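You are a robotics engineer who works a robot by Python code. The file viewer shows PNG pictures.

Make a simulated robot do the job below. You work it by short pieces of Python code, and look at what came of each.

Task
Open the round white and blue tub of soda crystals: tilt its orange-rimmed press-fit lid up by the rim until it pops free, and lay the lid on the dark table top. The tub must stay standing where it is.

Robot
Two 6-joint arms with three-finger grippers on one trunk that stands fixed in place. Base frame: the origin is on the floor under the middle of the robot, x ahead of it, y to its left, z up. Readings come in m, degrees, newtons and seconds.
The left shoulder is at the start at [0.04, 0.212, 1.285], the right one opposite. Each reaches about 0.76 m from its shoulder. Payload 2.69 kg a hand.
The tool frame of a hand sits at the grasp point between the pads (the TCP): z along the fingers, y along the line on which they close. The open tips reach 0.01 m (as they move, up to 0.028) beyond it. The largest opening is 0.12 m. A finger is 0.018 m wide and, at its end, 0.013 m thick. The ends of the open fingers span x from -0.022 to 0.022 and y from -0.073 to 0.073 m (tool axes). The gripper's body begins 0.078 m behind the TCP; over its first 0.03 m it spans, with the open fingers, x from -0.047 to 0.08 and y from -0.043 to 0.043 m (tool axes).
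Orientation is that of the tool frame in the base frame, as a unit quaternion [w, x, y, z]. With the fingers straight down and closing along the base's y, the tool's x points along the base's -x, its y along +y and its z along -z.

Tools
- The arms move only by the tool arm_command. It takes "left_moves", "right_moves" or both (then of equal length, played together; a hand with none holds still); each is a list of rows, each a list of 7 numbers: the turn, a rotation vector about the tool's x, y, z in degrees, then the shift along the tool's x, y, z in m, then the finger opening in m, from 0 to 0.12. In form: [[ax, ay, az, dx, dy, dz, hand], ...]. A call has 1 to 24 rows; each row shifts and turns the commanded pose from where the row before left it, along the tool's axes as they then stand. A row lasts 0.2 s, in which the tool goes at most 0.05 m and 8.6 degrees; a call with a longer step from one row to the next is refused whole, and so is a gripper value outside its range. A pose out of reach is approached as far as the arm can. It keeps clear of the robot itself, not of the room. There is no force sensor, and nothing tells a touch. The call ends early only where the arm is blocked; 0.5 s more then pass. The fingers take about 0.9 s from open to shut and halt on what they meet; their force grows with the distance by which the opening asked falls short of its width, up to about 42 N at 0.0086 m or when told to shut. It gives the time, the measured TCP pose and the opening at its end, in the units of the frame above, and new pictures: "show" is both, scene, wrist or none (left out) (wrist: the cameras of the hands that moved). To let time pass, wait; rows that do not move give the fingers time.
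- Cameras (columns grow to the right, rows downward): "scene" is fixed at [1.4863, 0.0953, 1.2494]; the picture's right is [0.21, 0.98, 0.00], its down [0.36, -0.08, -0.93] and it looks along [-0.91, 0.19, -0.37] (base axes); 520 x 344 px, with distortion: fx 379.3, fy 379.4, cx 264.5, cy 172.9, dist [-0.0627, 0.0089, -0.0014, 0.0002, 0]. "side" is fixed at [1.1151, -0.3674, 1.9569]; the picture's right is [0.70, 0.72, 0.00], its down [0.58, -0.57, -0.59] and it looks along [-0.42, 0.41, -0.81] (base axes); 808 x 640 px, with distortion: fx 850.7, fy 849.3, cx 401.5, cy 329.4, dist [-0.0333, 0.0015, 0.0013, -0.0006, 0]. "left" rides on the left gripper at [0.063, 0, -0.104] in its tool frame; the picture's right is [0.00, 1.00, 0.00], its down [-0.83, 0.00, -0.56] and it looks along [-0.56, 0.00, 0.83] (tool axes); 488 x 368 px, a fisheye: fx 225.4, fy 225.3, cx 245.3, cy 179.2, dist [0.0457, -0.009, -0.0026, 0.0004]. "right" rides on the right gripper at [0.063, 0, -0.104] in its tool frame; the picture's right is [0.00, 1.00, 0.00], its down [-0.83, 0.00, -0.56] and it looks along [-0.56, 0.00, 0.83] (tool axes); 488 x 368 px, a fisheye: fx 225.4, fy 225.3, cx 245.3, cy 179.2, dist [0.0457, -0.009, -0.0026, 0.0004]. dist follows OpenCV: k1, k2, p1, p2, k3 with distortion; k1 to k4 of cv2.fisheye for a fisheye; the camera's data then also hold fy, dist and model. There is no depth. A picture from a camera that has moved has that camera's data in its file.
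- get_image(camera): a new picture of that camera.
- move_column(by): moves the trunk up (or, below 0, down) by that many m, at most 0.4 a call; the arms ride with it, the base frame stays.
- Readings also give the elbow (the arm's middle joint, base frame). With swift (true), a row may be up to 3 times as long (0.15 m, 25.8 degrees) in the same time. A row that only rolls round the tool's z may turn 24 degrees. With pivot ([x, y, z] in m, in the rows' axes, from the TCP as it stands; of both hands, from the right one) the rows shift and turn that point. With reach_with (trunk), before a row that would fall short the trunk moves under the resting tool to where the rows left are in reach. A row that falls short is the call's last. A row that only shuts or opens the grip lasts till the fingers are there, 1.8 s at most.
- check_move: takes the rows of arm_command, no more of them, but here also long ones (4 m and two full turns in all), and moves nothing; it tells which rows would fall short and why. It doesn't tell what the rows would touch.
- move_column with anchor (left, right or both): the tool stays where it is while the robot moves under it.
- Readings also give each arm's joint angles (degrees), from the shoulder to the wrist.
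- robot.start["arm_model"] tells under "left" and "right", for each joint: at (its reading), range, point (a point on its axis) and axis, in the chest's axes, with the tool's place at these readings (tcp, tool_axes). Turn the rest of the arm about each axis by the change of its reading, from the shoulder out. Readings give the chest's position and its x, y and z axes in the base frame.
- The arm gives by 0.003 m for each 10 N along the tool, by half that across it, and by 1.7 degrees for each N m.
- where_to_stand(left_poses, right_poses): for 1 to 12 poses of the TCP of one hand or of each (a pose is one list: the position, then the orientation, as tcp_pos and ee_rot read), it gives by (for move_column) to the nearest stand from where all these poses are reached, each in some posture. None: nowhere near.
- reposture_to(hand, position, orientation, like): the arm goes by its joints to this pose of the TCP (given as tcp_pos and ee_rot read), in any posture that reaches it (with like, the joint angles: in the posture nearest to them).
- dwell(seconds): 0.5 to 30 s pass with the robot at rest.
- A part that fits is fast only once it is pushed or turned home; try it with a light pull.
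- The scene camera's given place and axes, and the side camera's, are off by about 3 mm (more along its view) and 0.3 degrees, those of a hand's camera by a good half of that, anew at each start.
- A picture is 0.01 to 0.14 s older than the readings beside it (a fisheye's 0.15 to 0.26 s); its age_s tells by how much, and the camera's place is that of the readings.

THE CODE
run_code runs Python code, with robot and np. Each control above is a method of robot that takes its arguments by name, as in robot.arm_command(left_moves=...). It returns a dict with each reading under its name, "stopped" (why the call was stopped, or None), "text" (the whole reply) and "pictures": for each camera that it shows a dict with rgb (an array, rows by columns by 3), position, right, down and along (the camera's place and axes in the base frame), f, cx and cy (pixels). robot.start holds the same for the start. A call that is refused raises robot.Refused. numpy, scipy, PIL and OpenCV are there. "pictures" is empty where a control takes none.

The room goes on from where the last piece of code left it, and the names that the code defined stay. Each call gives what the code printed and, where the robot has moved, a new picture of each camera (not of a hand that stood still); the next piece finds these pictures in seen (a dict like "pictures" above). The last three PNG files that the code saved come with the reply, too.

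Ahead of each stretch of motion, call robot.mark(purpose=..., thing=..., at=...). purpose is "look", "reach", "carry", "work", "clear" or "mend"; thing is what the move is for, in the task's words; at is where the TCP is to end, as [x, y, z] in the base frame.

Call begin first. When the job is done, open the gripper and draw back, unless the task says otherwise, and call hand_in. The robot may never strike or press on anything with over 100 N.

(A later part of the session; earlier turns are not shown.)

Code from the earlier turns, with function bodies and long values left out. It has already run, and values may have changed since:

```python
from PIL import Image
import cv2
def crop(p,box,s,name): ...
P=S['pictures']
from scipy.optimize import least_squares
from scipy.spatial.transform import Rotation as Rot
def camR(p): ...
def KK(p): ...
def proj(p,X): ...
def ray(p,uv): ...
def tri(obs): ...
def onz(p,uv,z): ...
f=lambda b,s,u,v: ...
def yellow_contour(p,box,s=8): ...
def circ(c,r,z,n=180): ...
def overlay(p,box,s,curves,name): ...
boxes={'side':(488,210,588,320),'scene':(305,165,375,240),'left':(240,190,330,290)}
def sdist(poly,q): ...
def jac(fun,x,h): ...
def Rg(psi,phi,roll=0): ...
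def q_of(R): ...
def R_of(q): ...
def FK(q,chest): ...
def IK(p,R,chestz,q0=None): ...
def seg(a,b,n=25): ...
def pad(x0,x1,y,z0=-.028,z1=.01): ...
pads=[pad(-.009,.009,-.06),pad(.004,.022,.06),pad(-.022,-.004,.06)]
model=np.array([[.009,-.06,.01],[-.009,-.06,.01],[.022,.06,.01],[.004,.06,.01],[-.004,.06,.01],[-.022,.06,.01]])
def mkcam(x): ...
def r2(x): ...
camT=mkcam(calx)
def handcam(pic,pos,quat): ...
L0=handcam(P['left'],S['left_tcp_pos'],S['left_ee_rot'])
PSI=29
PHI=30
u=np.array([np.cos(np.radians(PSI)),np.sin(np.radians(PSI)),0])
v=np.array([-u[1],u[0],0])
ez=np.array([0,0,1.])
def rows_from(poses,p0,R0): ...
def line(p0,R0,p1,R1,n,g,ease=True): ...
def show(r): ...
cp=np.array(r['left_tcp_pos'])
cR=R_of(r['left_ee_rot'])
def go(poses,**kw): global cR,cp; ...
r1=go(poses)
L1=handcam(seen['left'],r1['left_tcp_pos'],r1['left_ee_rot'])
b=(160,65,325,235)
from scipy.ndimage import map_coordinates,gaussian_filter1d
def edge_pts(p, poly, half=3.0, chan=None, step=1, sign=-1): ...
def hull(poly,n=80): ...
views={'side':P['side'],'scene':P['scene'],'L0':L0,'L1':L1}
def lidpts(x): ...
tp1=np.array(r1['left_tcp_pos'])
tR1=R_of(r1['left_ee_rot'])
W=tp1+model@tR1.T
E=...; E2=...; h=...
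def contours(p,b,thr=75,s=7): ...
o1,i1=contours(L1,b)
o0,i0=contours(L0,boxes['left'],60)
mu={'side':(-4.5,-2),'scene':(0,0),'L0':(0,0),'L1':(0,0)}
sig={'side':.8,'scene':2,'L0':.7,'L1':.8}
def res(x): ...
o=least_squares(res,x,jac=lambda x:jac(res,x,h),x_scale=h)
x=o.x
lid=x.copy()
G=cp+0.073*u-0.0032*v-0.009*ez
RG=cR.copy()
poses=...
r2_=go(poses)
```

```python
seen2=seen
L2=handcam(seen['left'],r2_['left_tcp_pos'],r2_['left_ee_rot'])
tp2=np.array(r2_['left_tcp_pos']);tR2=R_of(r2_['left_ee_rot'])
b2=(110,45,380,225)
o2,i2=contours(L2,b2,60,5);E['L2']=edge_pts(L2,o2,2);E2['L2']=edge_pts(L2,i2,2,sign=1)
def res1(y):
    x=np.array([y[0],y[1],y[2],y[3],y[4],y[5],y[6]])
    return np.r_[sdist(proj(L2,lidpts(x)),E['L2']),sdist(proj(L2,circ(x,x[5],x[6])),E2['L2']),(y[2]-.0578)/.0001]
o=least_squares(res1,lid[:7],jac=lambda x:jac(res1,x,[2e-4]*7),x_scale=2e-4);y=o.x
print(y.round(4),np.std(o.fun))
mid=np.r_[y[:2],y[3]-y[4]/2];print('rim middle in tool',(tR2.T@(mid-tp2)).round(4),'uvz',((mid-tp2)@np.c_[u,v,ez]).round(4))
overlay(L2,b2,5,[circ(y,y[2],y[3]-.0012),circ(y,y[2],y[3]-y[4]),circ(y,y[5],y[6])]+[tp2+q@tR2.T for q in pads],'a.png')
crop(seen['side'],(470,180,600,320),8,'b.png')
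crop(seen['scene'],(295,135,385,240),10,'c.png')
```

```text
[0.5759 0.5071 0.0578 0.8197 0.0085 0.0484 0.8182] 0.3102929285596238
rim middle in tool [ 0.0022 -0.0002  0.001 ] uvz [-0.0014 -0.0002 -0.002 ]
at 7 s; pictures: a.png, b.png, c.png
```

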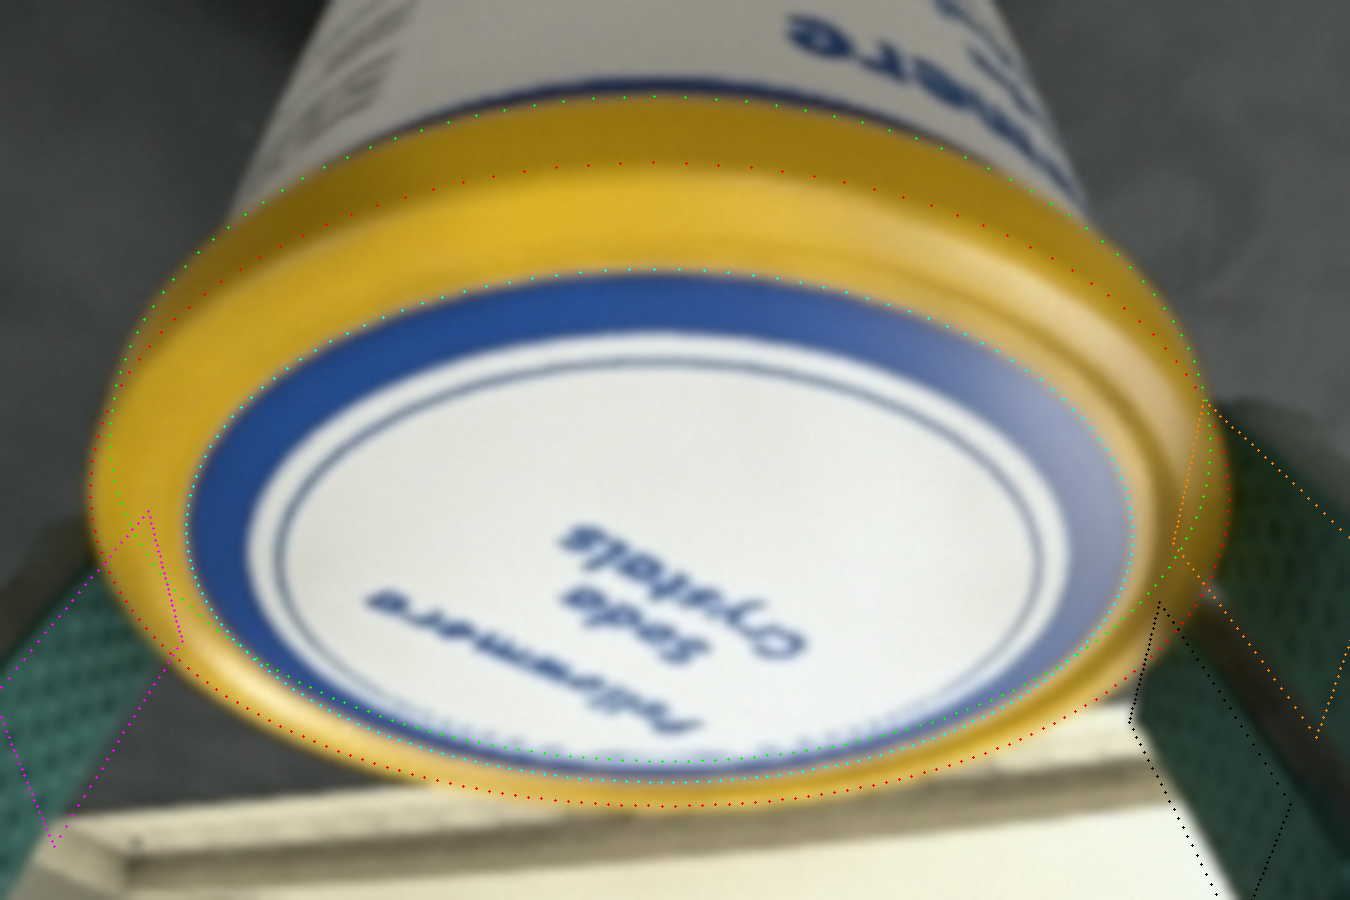

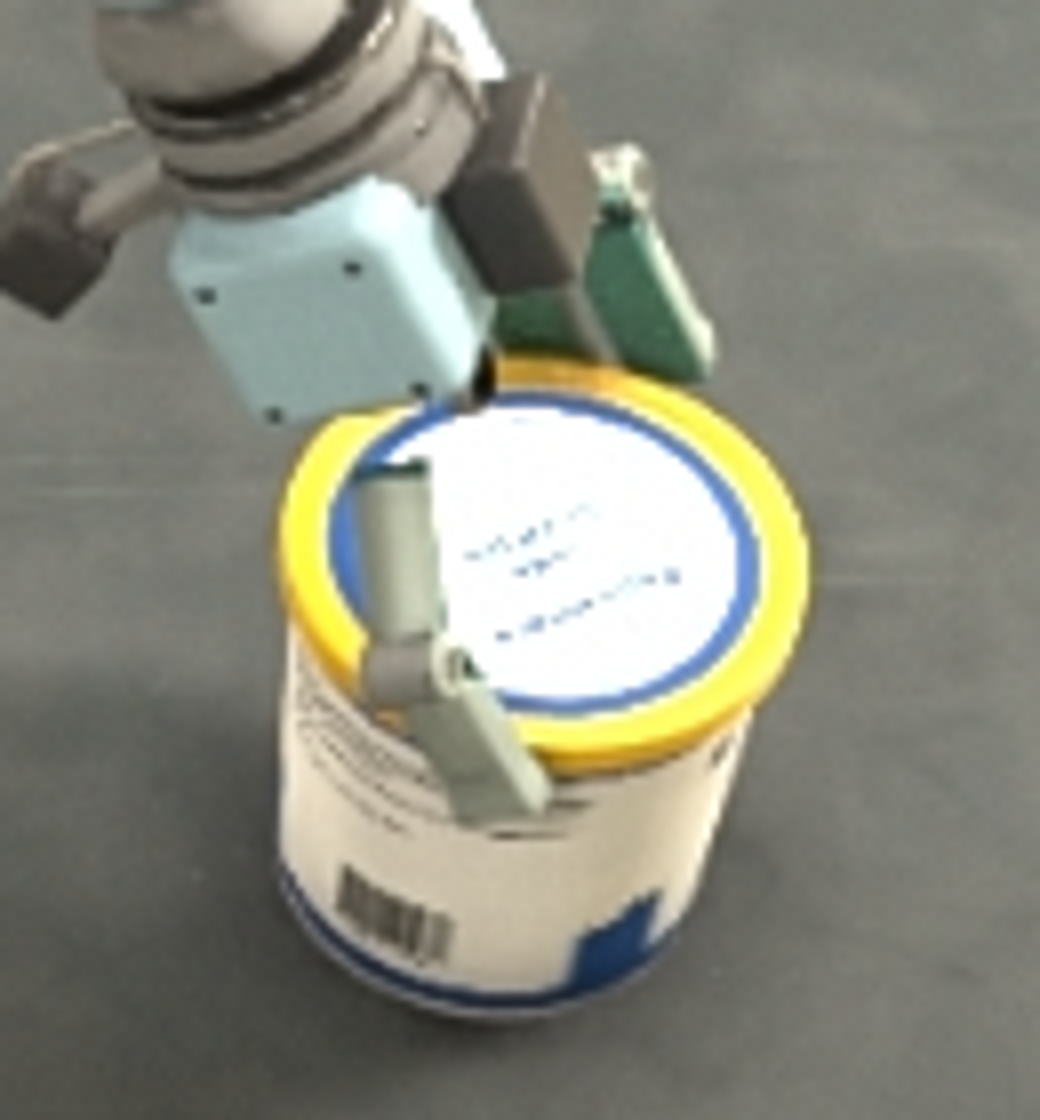

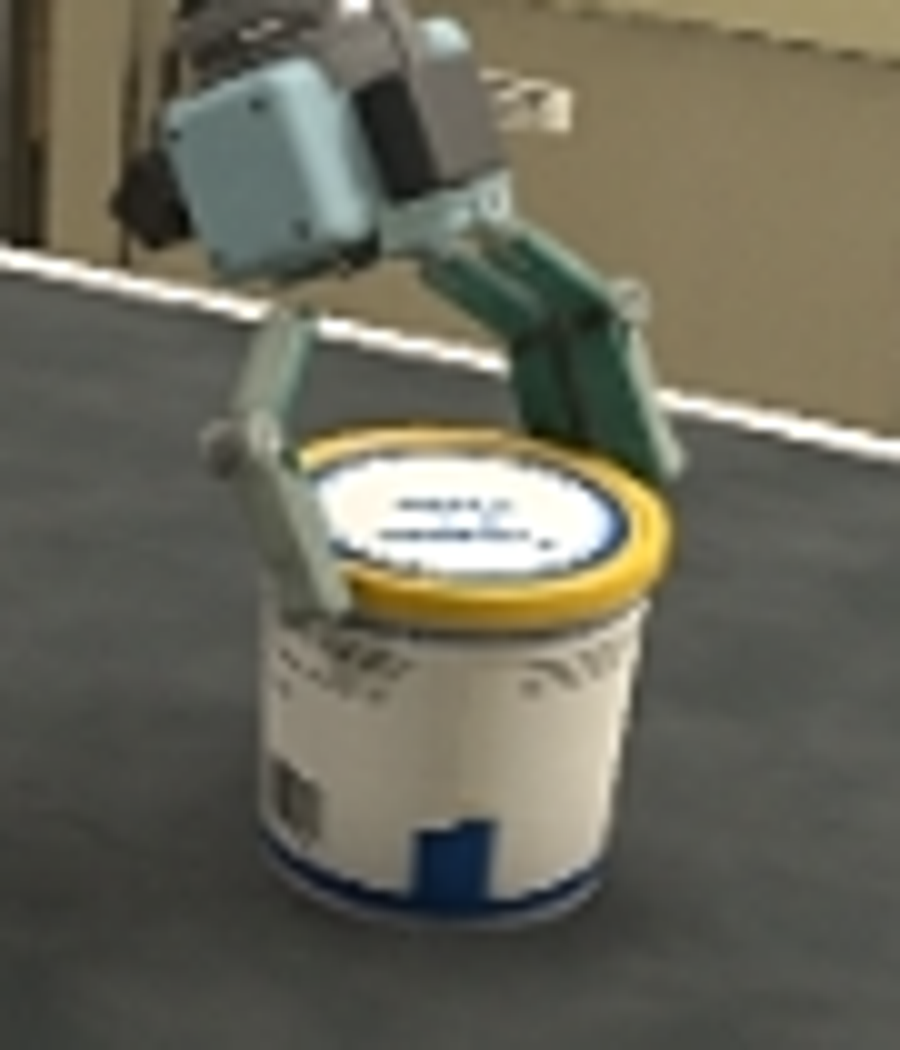

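```python
GR=0.104
robot.mark(purpose='reach',thing='rim of the lid',at=[float(a) for a in G])
r3=go([(cp,cR,GR)])
seen3=r3['pictures']
def tilt(th,piv,dz=0,dv=0):
    Q=Rot.from_rotvec(-np.radians(th)*u).as_matrix();c=G+piv*v-0.002*ez
    return (c+Q@(G-c)+dz*ez+dv*v,Q@RG,GR)
if 0.108<r3['left_gripper_width']<0.119:
    poses=[tilt(t,.042) for t in (1,2.5,4,5.5,7)]
    robot.mark(purpose='work',thing='lid, tilted up by its rim',at=[float(a) for a in poses[-1][0]])
    r4=go(poses)
    crop(r4['pictures']['side'],(470,180,600,320),8,'b.png') if 'side' in r4['pictures'] else None
    crop(r4['pictures']['scene'],(295,135,385,240),10,'c.png')
```

```text
None 7.2 [0.5777 0.5066 0.8163] [0.25, -0.24, 0.936, 0.064] 0.1176 [53.6, 29.1, 0.0, 37.8, 13.6, -65.2, 6.7] [0.0012, 0.0006, 1.1448]
err mm [-1.  -0.  -2.7] deg [-0.01  0.09 -0.24]
None 8.7 [0.5769 0.5085 0.8223] [0.263, -0.255, 0.93, 0.01] 0.1176 [52.5, 31.8, 0.0, 39.0, 22.6, -65.3, 5.7] [0.0013, 0.0013, 1.1448]
err mm [-0.8  1.5 -1.8] deg [ 0.36  0.13 -0.12]
at 9 s; pictures: scene, left, side, c.png
```

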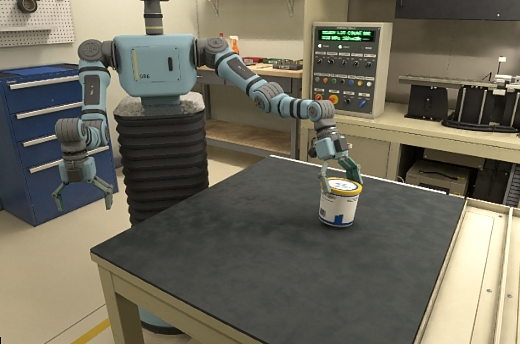

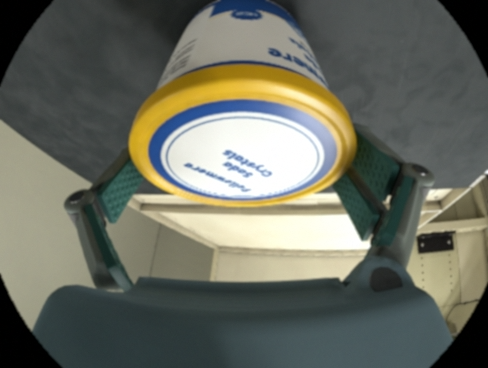

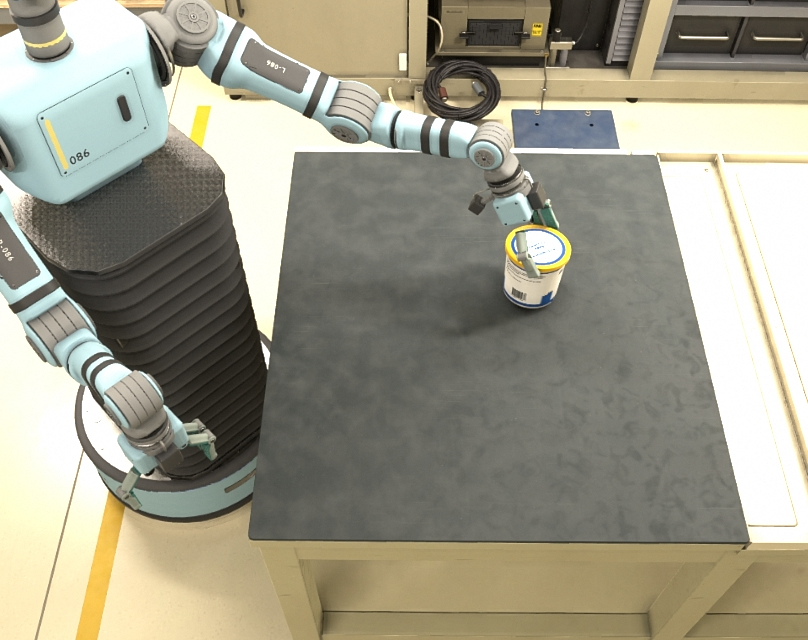

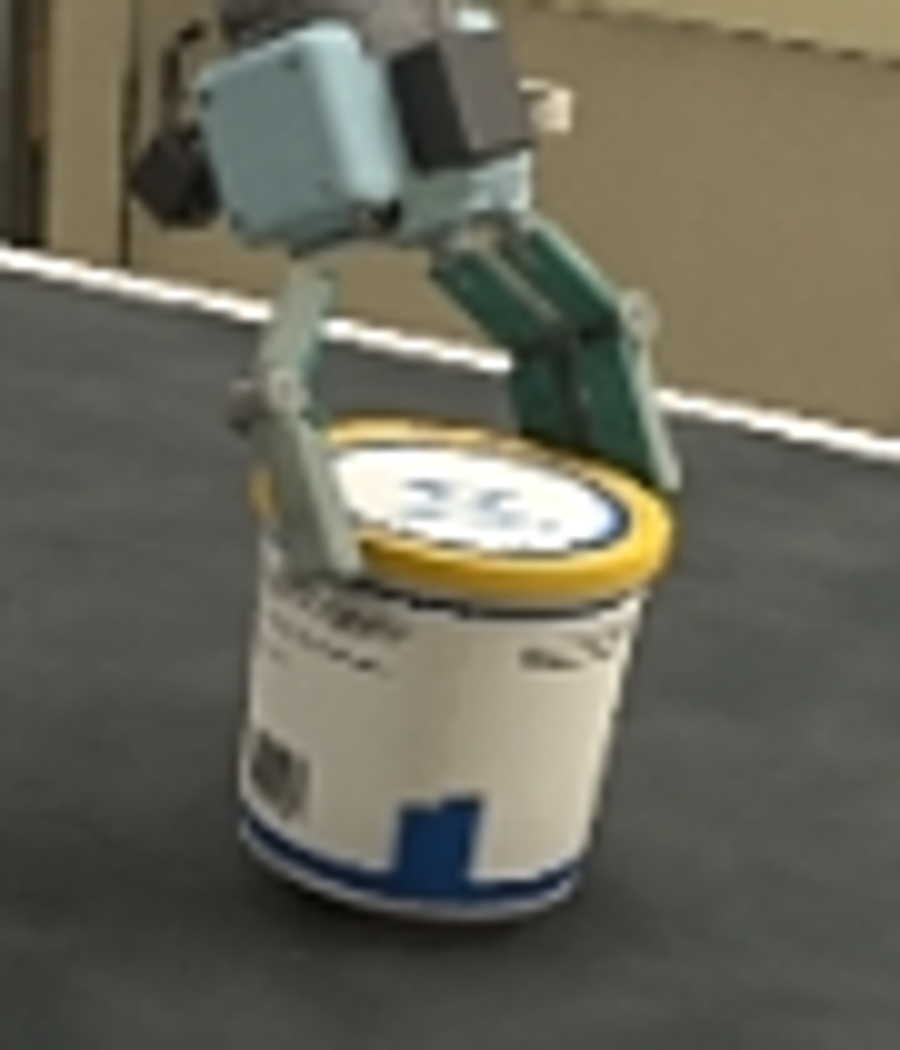

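```python
seen4=seen
def stack(ps,box,s,name,horiz=False):
    ims=[np.array(Image.fromarray(p['rgb']).crop(box).resize(((box[2]-box[0])*s,(box[3]-box[1])*s),Image.BICUBIC)) for p in ps]
    Image.fromarray(np.concatenate(ims,1 if horiz else 0)).save(name)
stack([seen3['left'],seen4['left']],(110,0,380,150),5,'a.png')
stack([seen2['side'],seen4['side']],(490,210,585,320),8,'b.png',True)
stack([seen2['scene'],seen4['scene']],(305,165,375,240),11,'c.png',True)
```

```text
at 9 s; pictures: a.png, b.png, c.png
```

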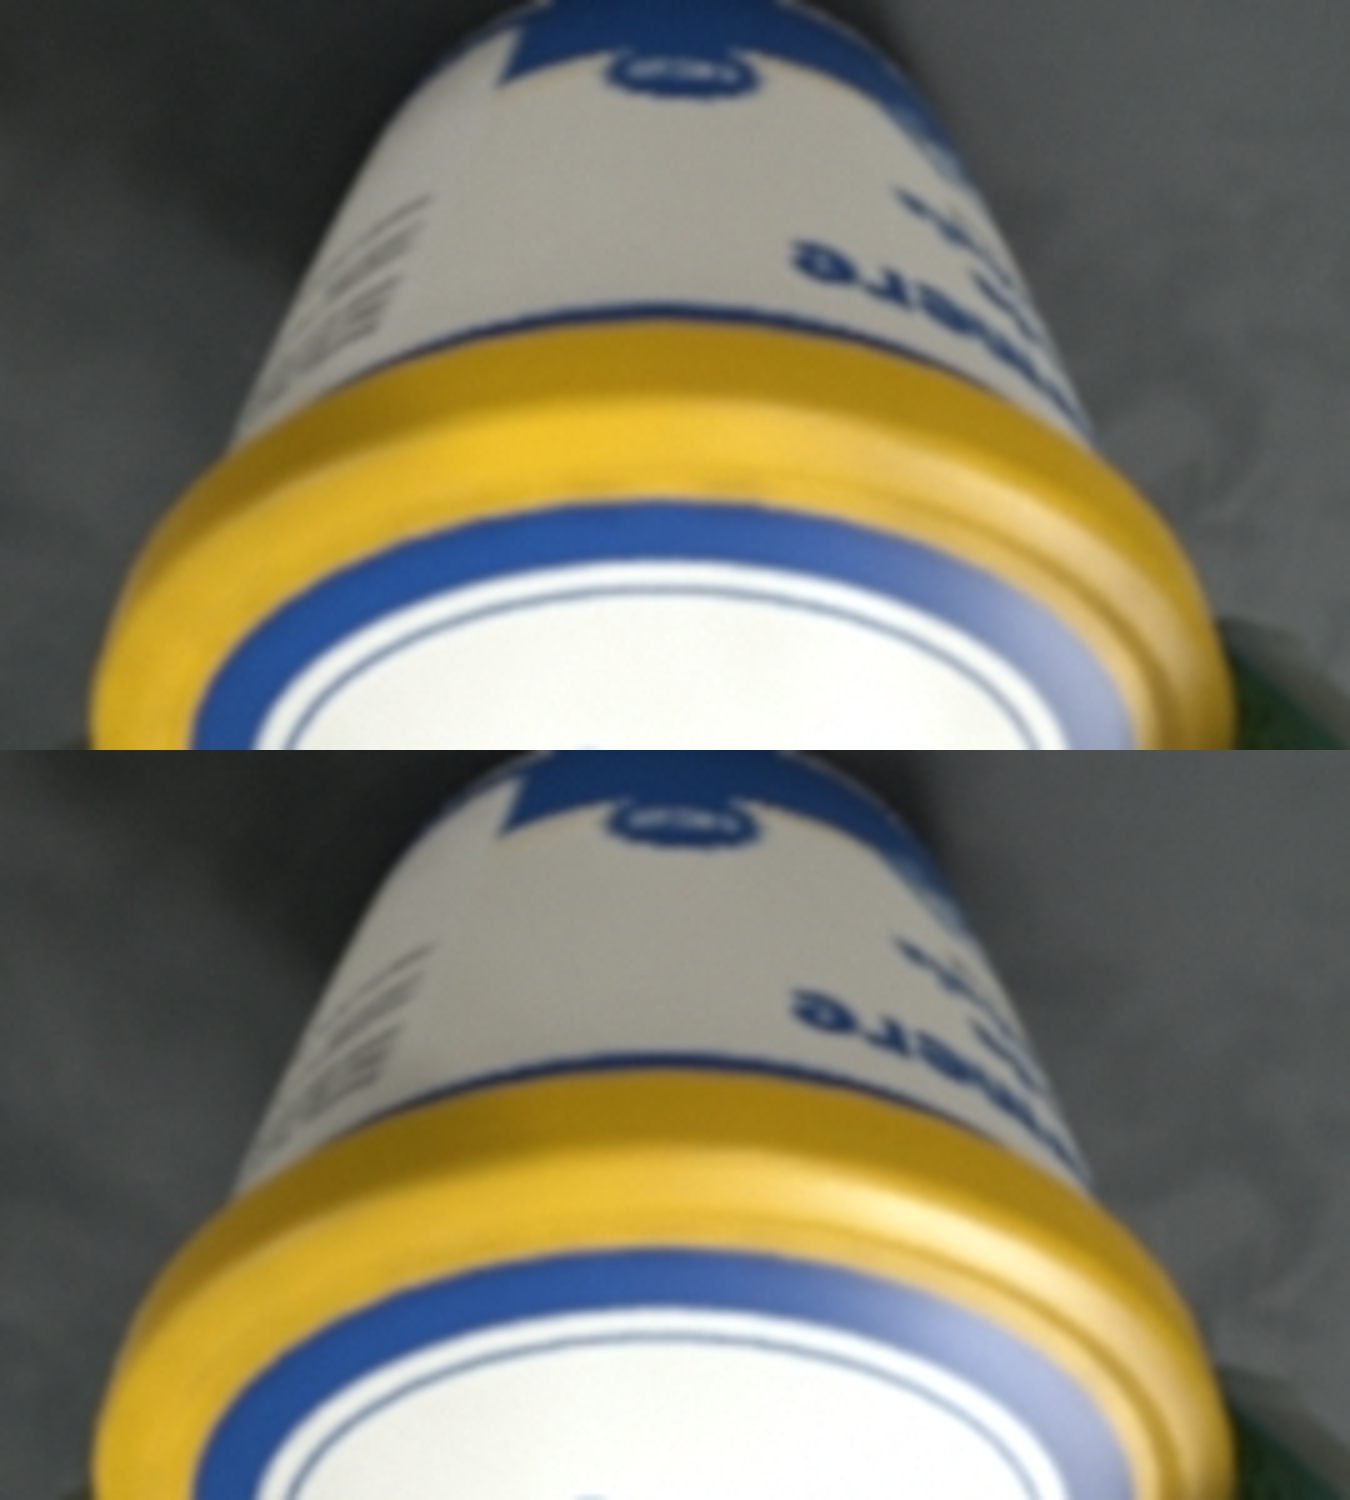

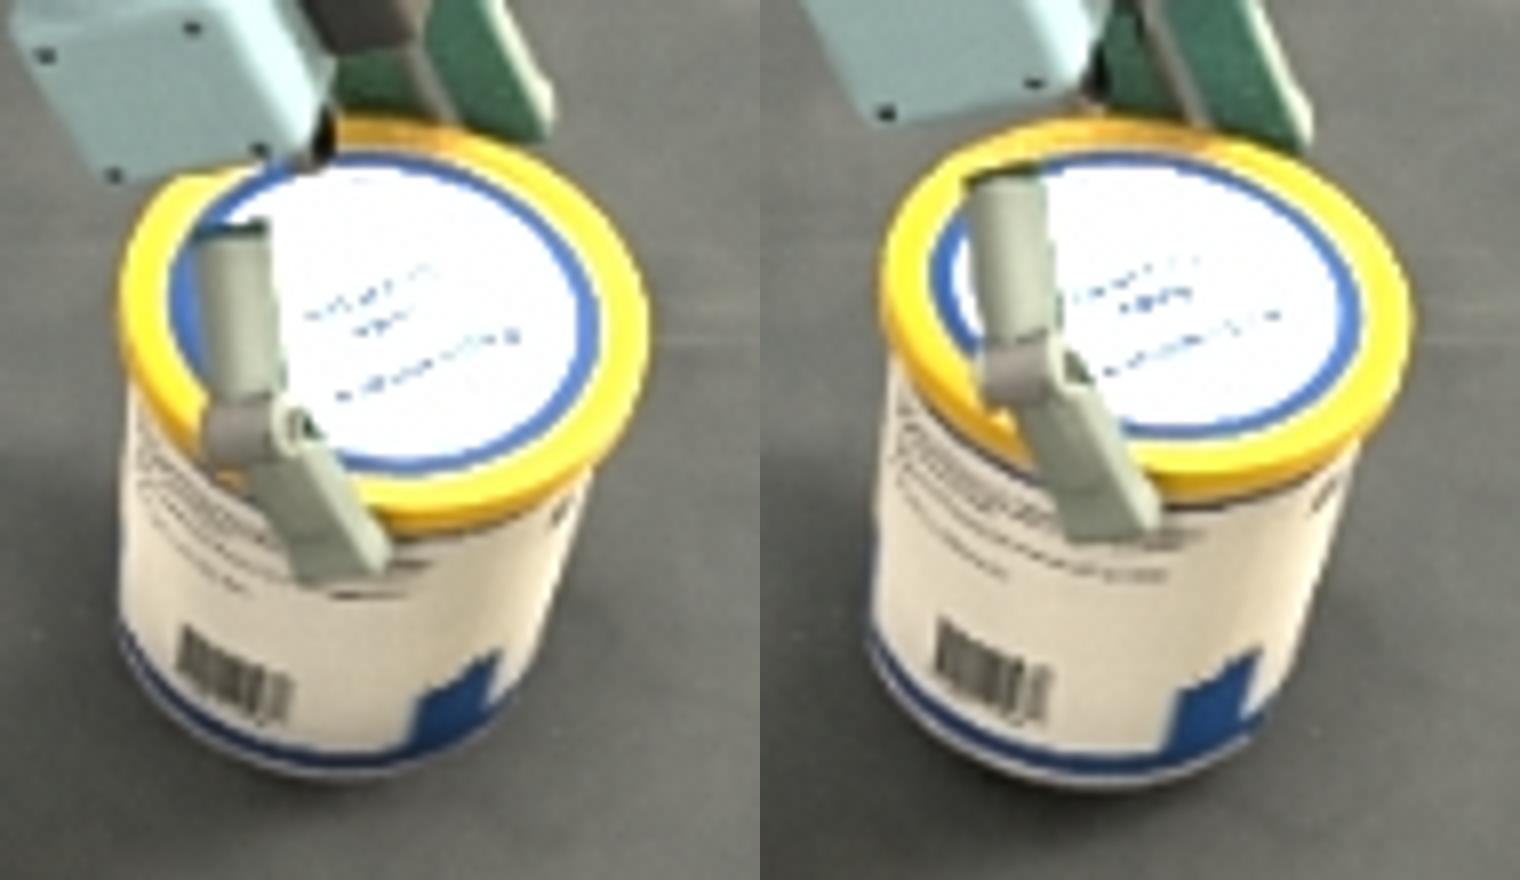

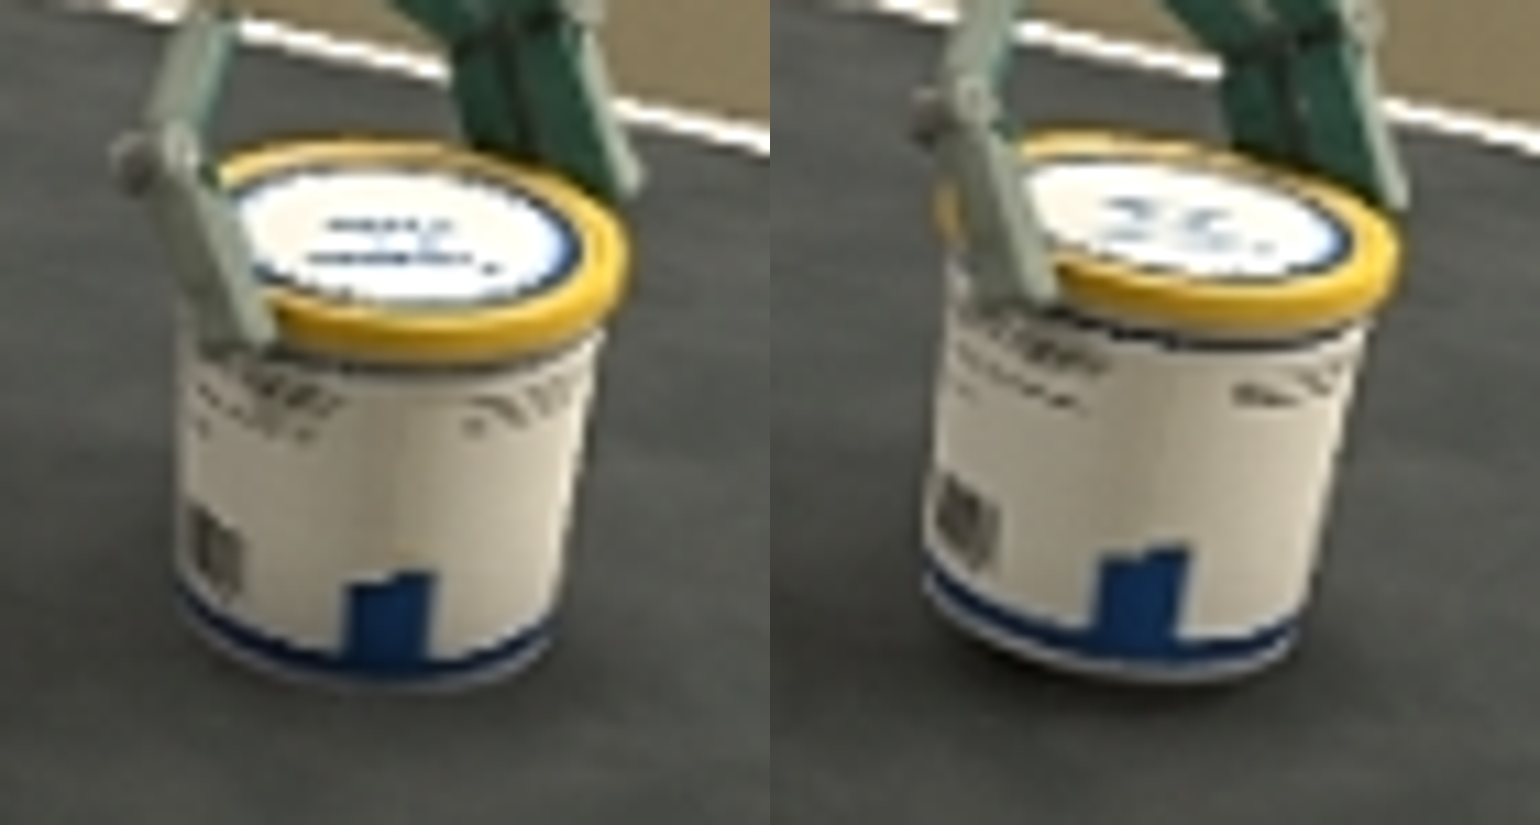

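```python
poses=[tilt(7,.042,dz,dv) for dz,dv in [(-.002,0),(-.004,-.001),(-.005,-.003),(-.0055,-.006),(-.006,-.009)]]
robot.mark(purpose='work',thing='lid, tilted up by its rim',at=[float(a) for a in poses[-1][0]])
r5=go(poses)
stack([seen4['left'],r5['pictures']['left']],(110,0,380,220),3,'a.png')
stack([seen4['scene'],r5['pictures']['scene']],(305,165,375,240),11,'c.png',True)
```

```text
None 10.0 [0.5788 0.5029 0.8213] [0.26, -0.252, 0.932, 0.026] 0.1176 [53.1, 30.3, 0.0, 38.3, 19.0, -64.9, 6.6] [-0.0024, -0.0008, 1.1456]
err mm [-1.8  4.7  3.2] deg [ 2.27  0.05 -0.01]
at 10 s; pictures: scene, left, side, a.png, c.png
```

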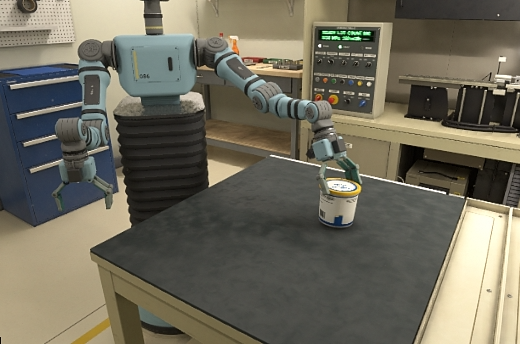

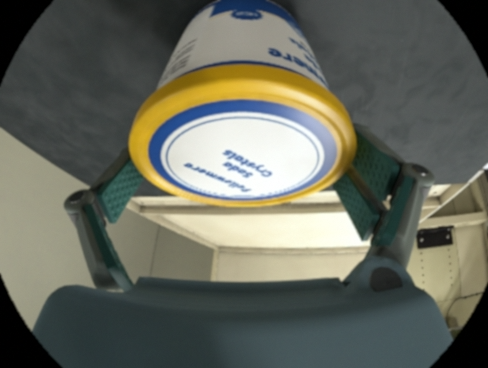

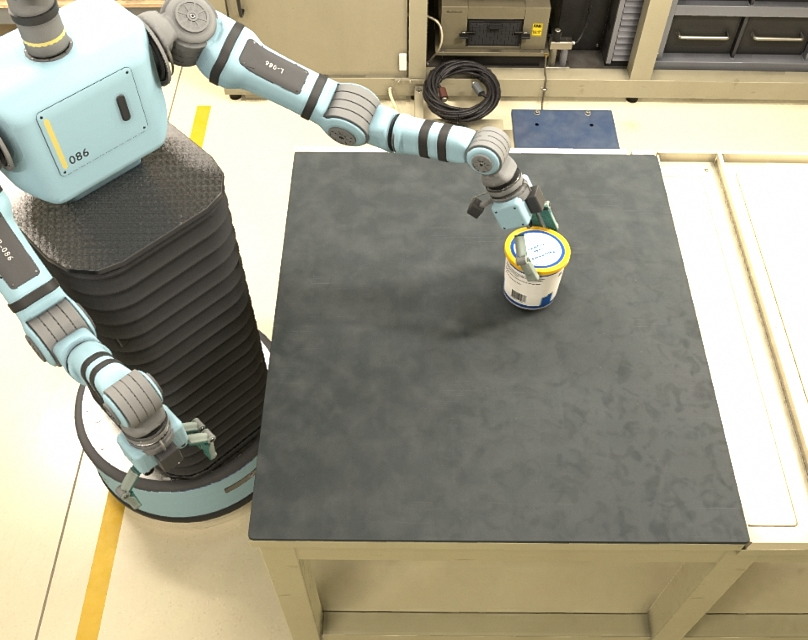

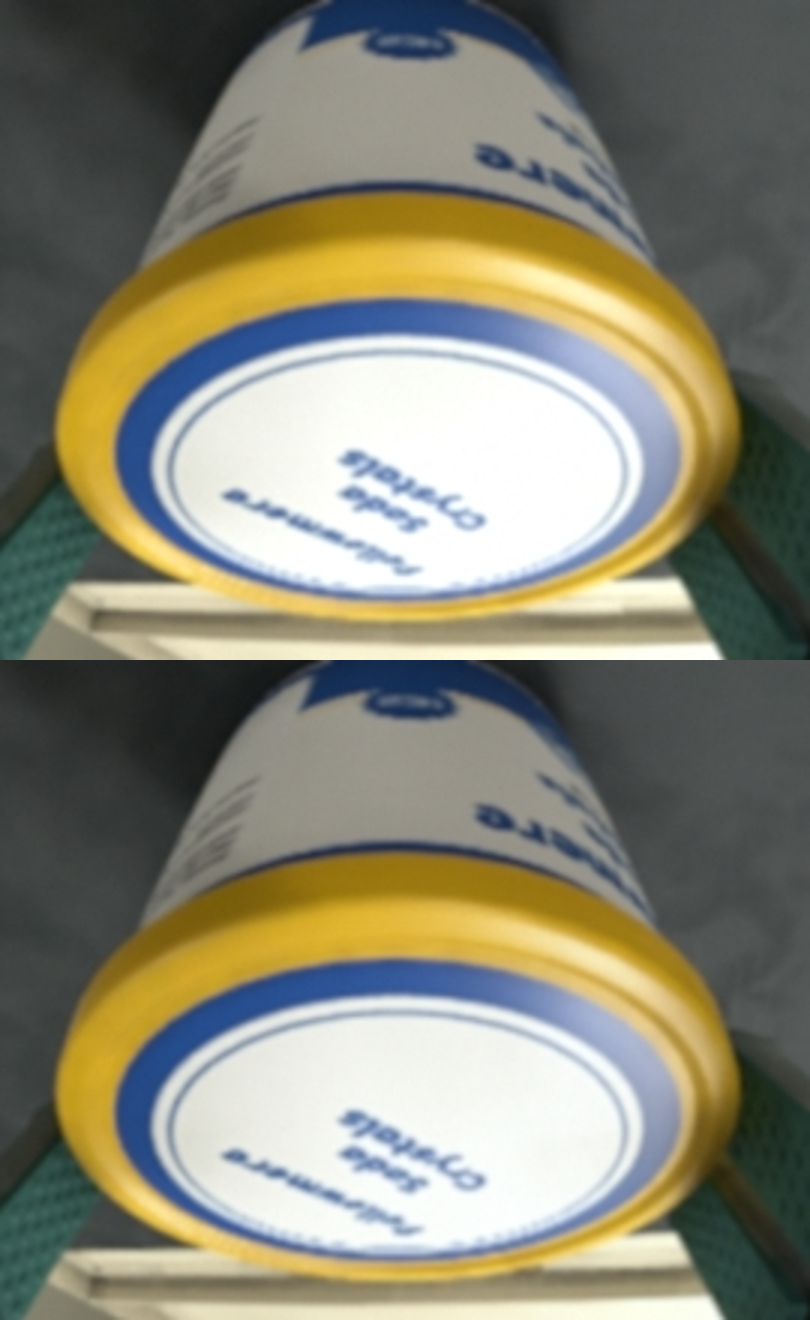

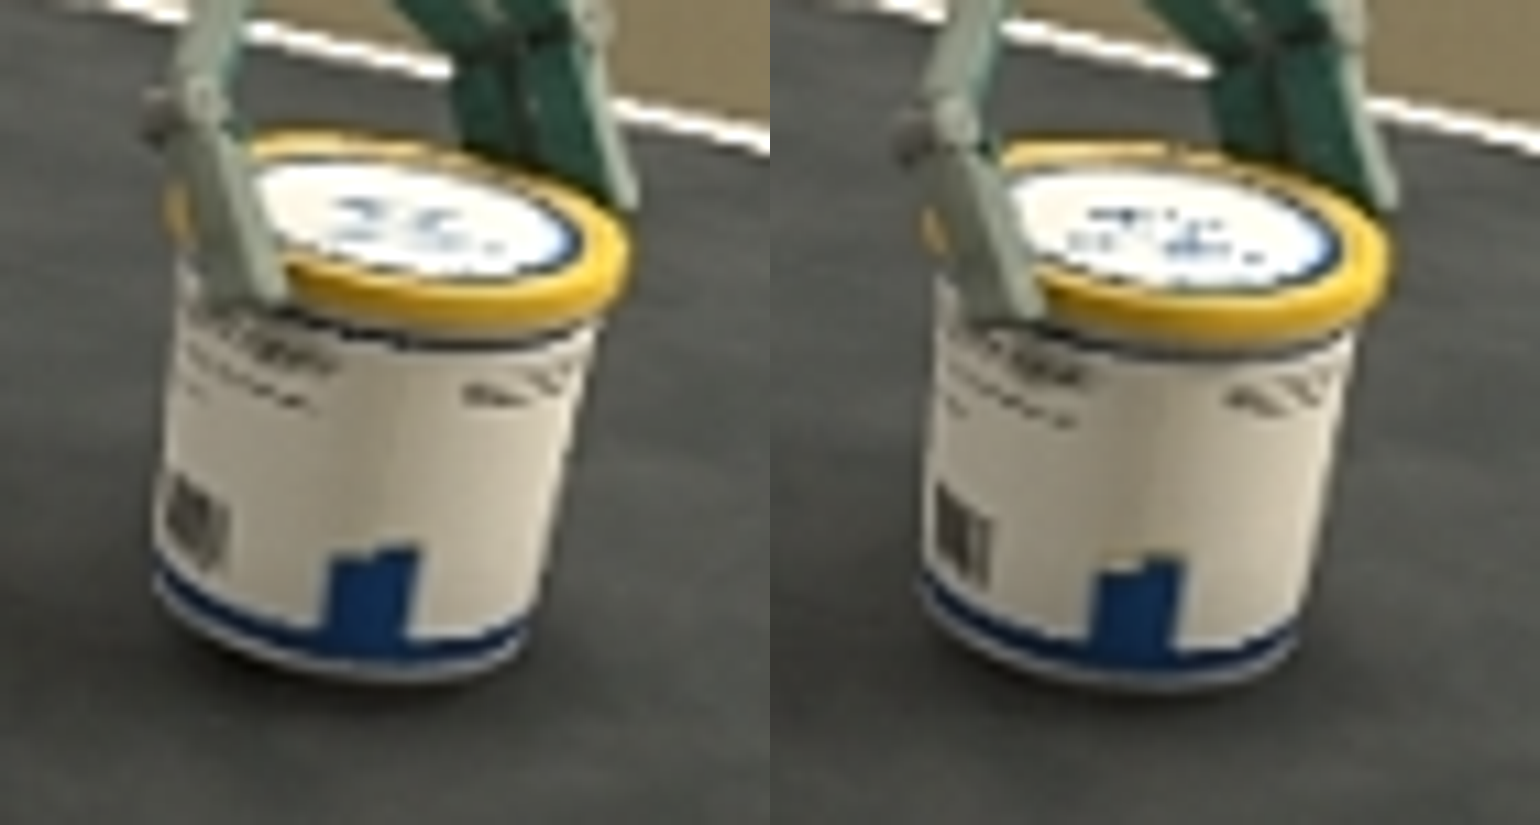

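```python
seen5=seen
poses=[tilt(t,.042,dz,dv) for t,dz,dv in [(7.2,-.0075,-.010),(7.5,-.0088,-.0115),(7.8,-.0097,-.013),(8,-.0103,-.0145)]]
robot.mark(purpose='work',thing='lid, tilted up by its rim',at=[float(a) for a in poses[-1][0]])
r6=go(poses)
stack([seen5['left'],r6['pictures']['left']],(110,0,380,220),3,'a.png')
stack([seen5['scene'],r6['pictures']['scene']],(305,165,375,240),11,'c.png',True)
```

```text
None 11.0 [0.582  0.4961 0.8176] [0.265, -0.255, 0.93, 0.015] 0.1172 [52.7, 30.0, 0.0, 38.3, 20.3, -64.1, 7.0] [-0.0009, -0.0007, 1.1449]
err mm [-2.3  2.5  3.1] deg [ 1.85 -0.21  0.03]
at 11 s; pictures: scene, left, side, a.png, c.png
```

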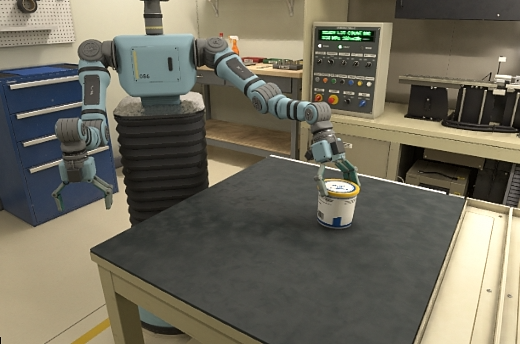

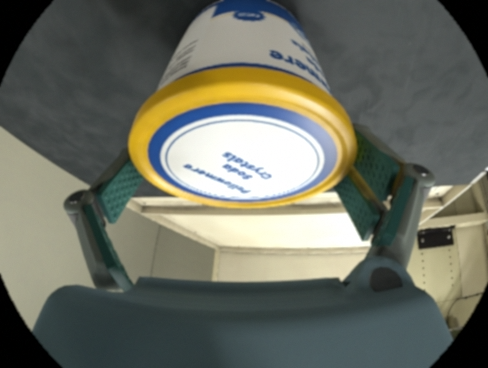

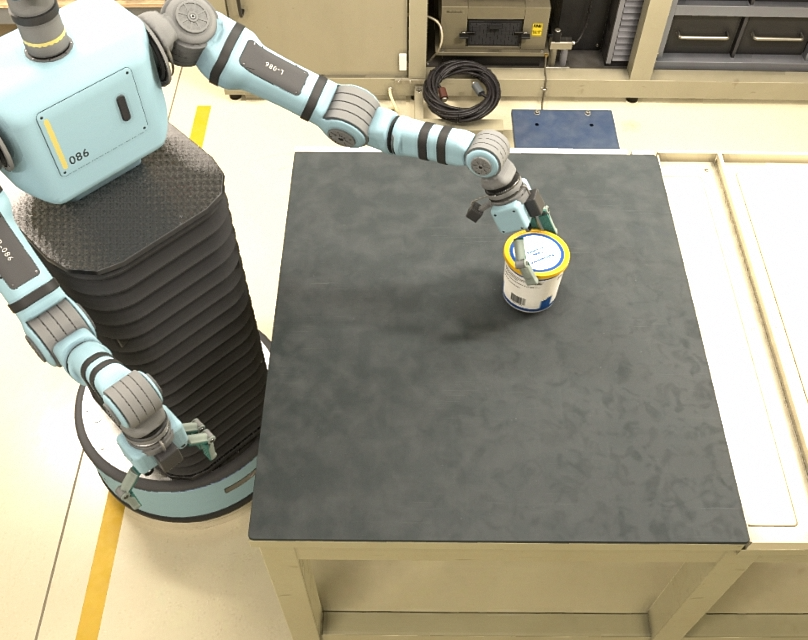

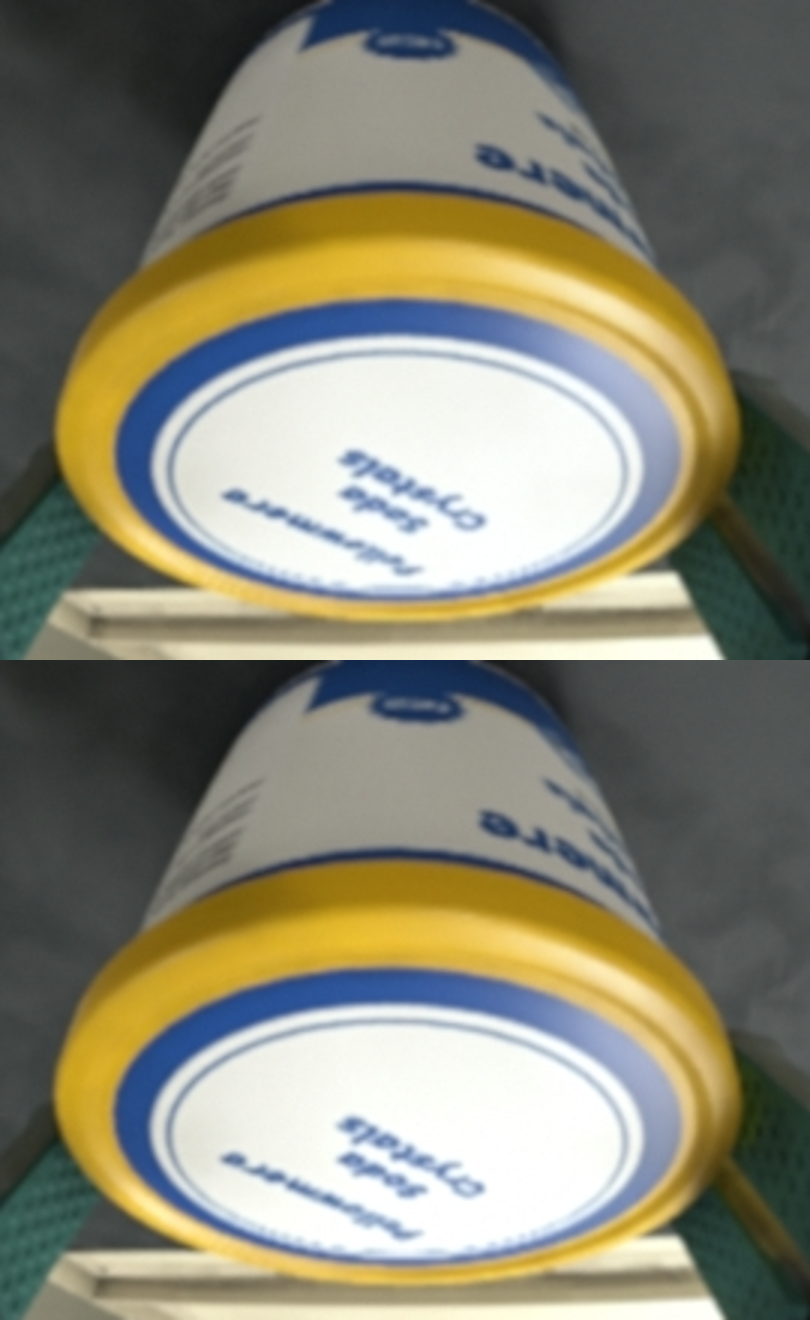

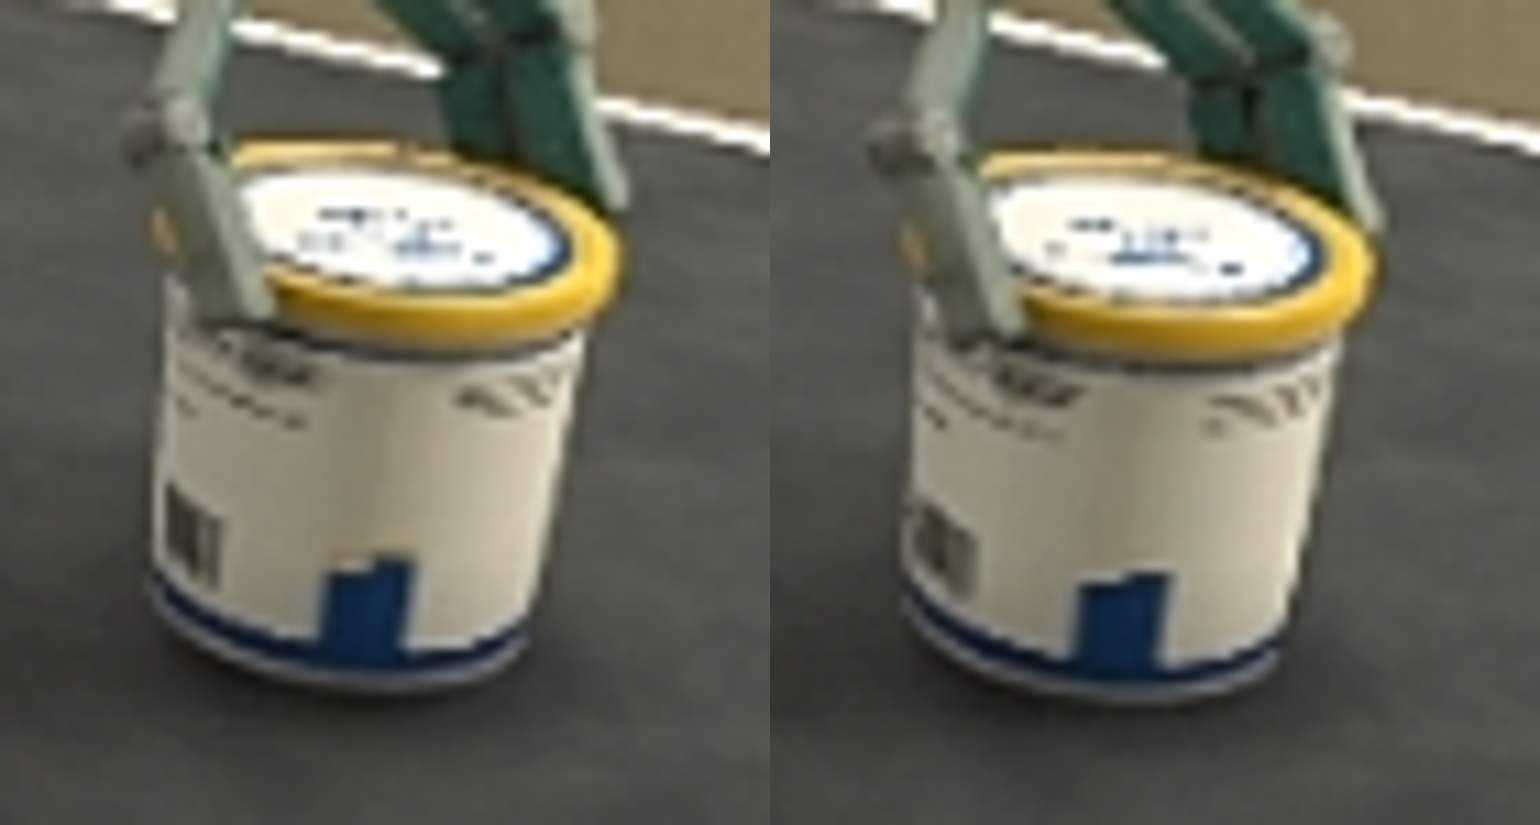

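```python
seen6=seen
UVZ=np.c_[u,v,ez]
cmds={'r2':(G,RG),'r3':(G,RG),'r4':tilt(7,.042)[:2],'r5':tilt(7,.042,-.006,-.009)[:2],'r6':tilt(8,.042,-.0103,-.0145)[:2]}
RS={'r2':r2_,'r3':r3,'r4':r4,'r5':r5,'r6':r6}
def precise(r):
    p,R=FK(r['left_joint angles'],np.zeros(3));A=np.array(r['chest axes']).T
    return p,R,np.array(r['chest position'])+A@p,A@R
for k,r in RS.items():
    p,R,pw,Rw=precise(r);c,Rc_=cmds[k]
    print(k,'arm only',((p+[0,0,1.145]-c)@UVZ*1000).round(1),(np.degrees(Rot.from_matrix(R@Rc_.T).as_rotvec())@UVZ).round(2),'world',((pw-c)@UVZ*1000).round(1),r['chest axes'][2])
def lid_in_tool(pic,x0=None):
    c=dict(pic);c.update({k:camT[k] for k in('position','right','down','along')})
    B=RG.T@UVZ  # u,v,z in tool
    oo,ii=contours(c,(110,30,380,235),60,5);e1=edge_pts(c,oo,2);e2=edge_pts(c,ii,2,sign=1)
    def T(x,Q): return (Q@Rot.from_rotvec(np.radians([x[3],x[4],0])).as_matrix().T+x[:3]/1000)@B.T
    rim=lidpts([0,0,.0578,.00425,.0085]);lab=circ([0,0],.0484,.00275)
    fn=lambda x:np.r_[sdist(proj(c,T(x,rim)),e1),sdist(proj(c,T(x,lab)),e2)]
    o=least_squares(fn,np.zeros(5) if x0 is None else x0,jac=lambda x:jac(fn,x,[.2]*5),loss='soft_l1',f_scale=.4)
    return o.x,np.std(o.fun)
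for k,s in [('2',seen2),('3',seen3),('4',seen4),('5',seen5),('6',seen6)]:
    x_,sd=lid_in_tool(s['left']);print(k,x_.round(2),round(sd,2))
stack([seen2['side'],seen6['side']],(490,210,585,325),8,'b.png',True)
stack([seen2['scene'],seen6['scene']],(305,165,375,240),11,'c.png',True)
stack([seen3['left'],seen6['left']],(50,110,450,300),3,'a.png')
```

```text
r2 arm only [-1.6  0.6 -1.7] [-0.05  0.23 -0.26] world [ 0.   0.7 -2. ] [0.0002, 0.0001, 1.0]
r3 arm only [-1.4  0.5 -1.3] [-0.09  0.23 -0.23] world [-0.   0.4 -1.4] [0.0, -0.0002, 1.0]
r4 arm only [-1.9  0.4 -1.4] [ 0.37  0.15 -0.14] world [-0.2  0.6 -1.8] [0.0, 0.0004, 1.0]
r5 arm only [-1.2  4.3  1.7] [2.41 0.09 0.01] world [-3.4  5.2  3.2] [-0.0015, 0.0001, 1.0]
r6 arm only [-1.5  2.6  2.3] [ 1.87 -0.1   0.04] world [-2.3  2.1  2.8] [-0.001, 0.0, 1.0]
2 [-1.51 -0.19 -1.86 -0.15  0.08] 0.23
3 [-1.55  0.13 -1.63 -0.16  0.17] 0.26
4 [-1.38  0.22 -2.04 -0.19  0.18] 0.23
5 [-1.42  0.24 -1.98 -0.17  0.21] 0.27
6 [-1.23  0.07 -0.85  0.85  0.34] 0.22
at 11 s; pictures: b.png, c.png, a.png
```

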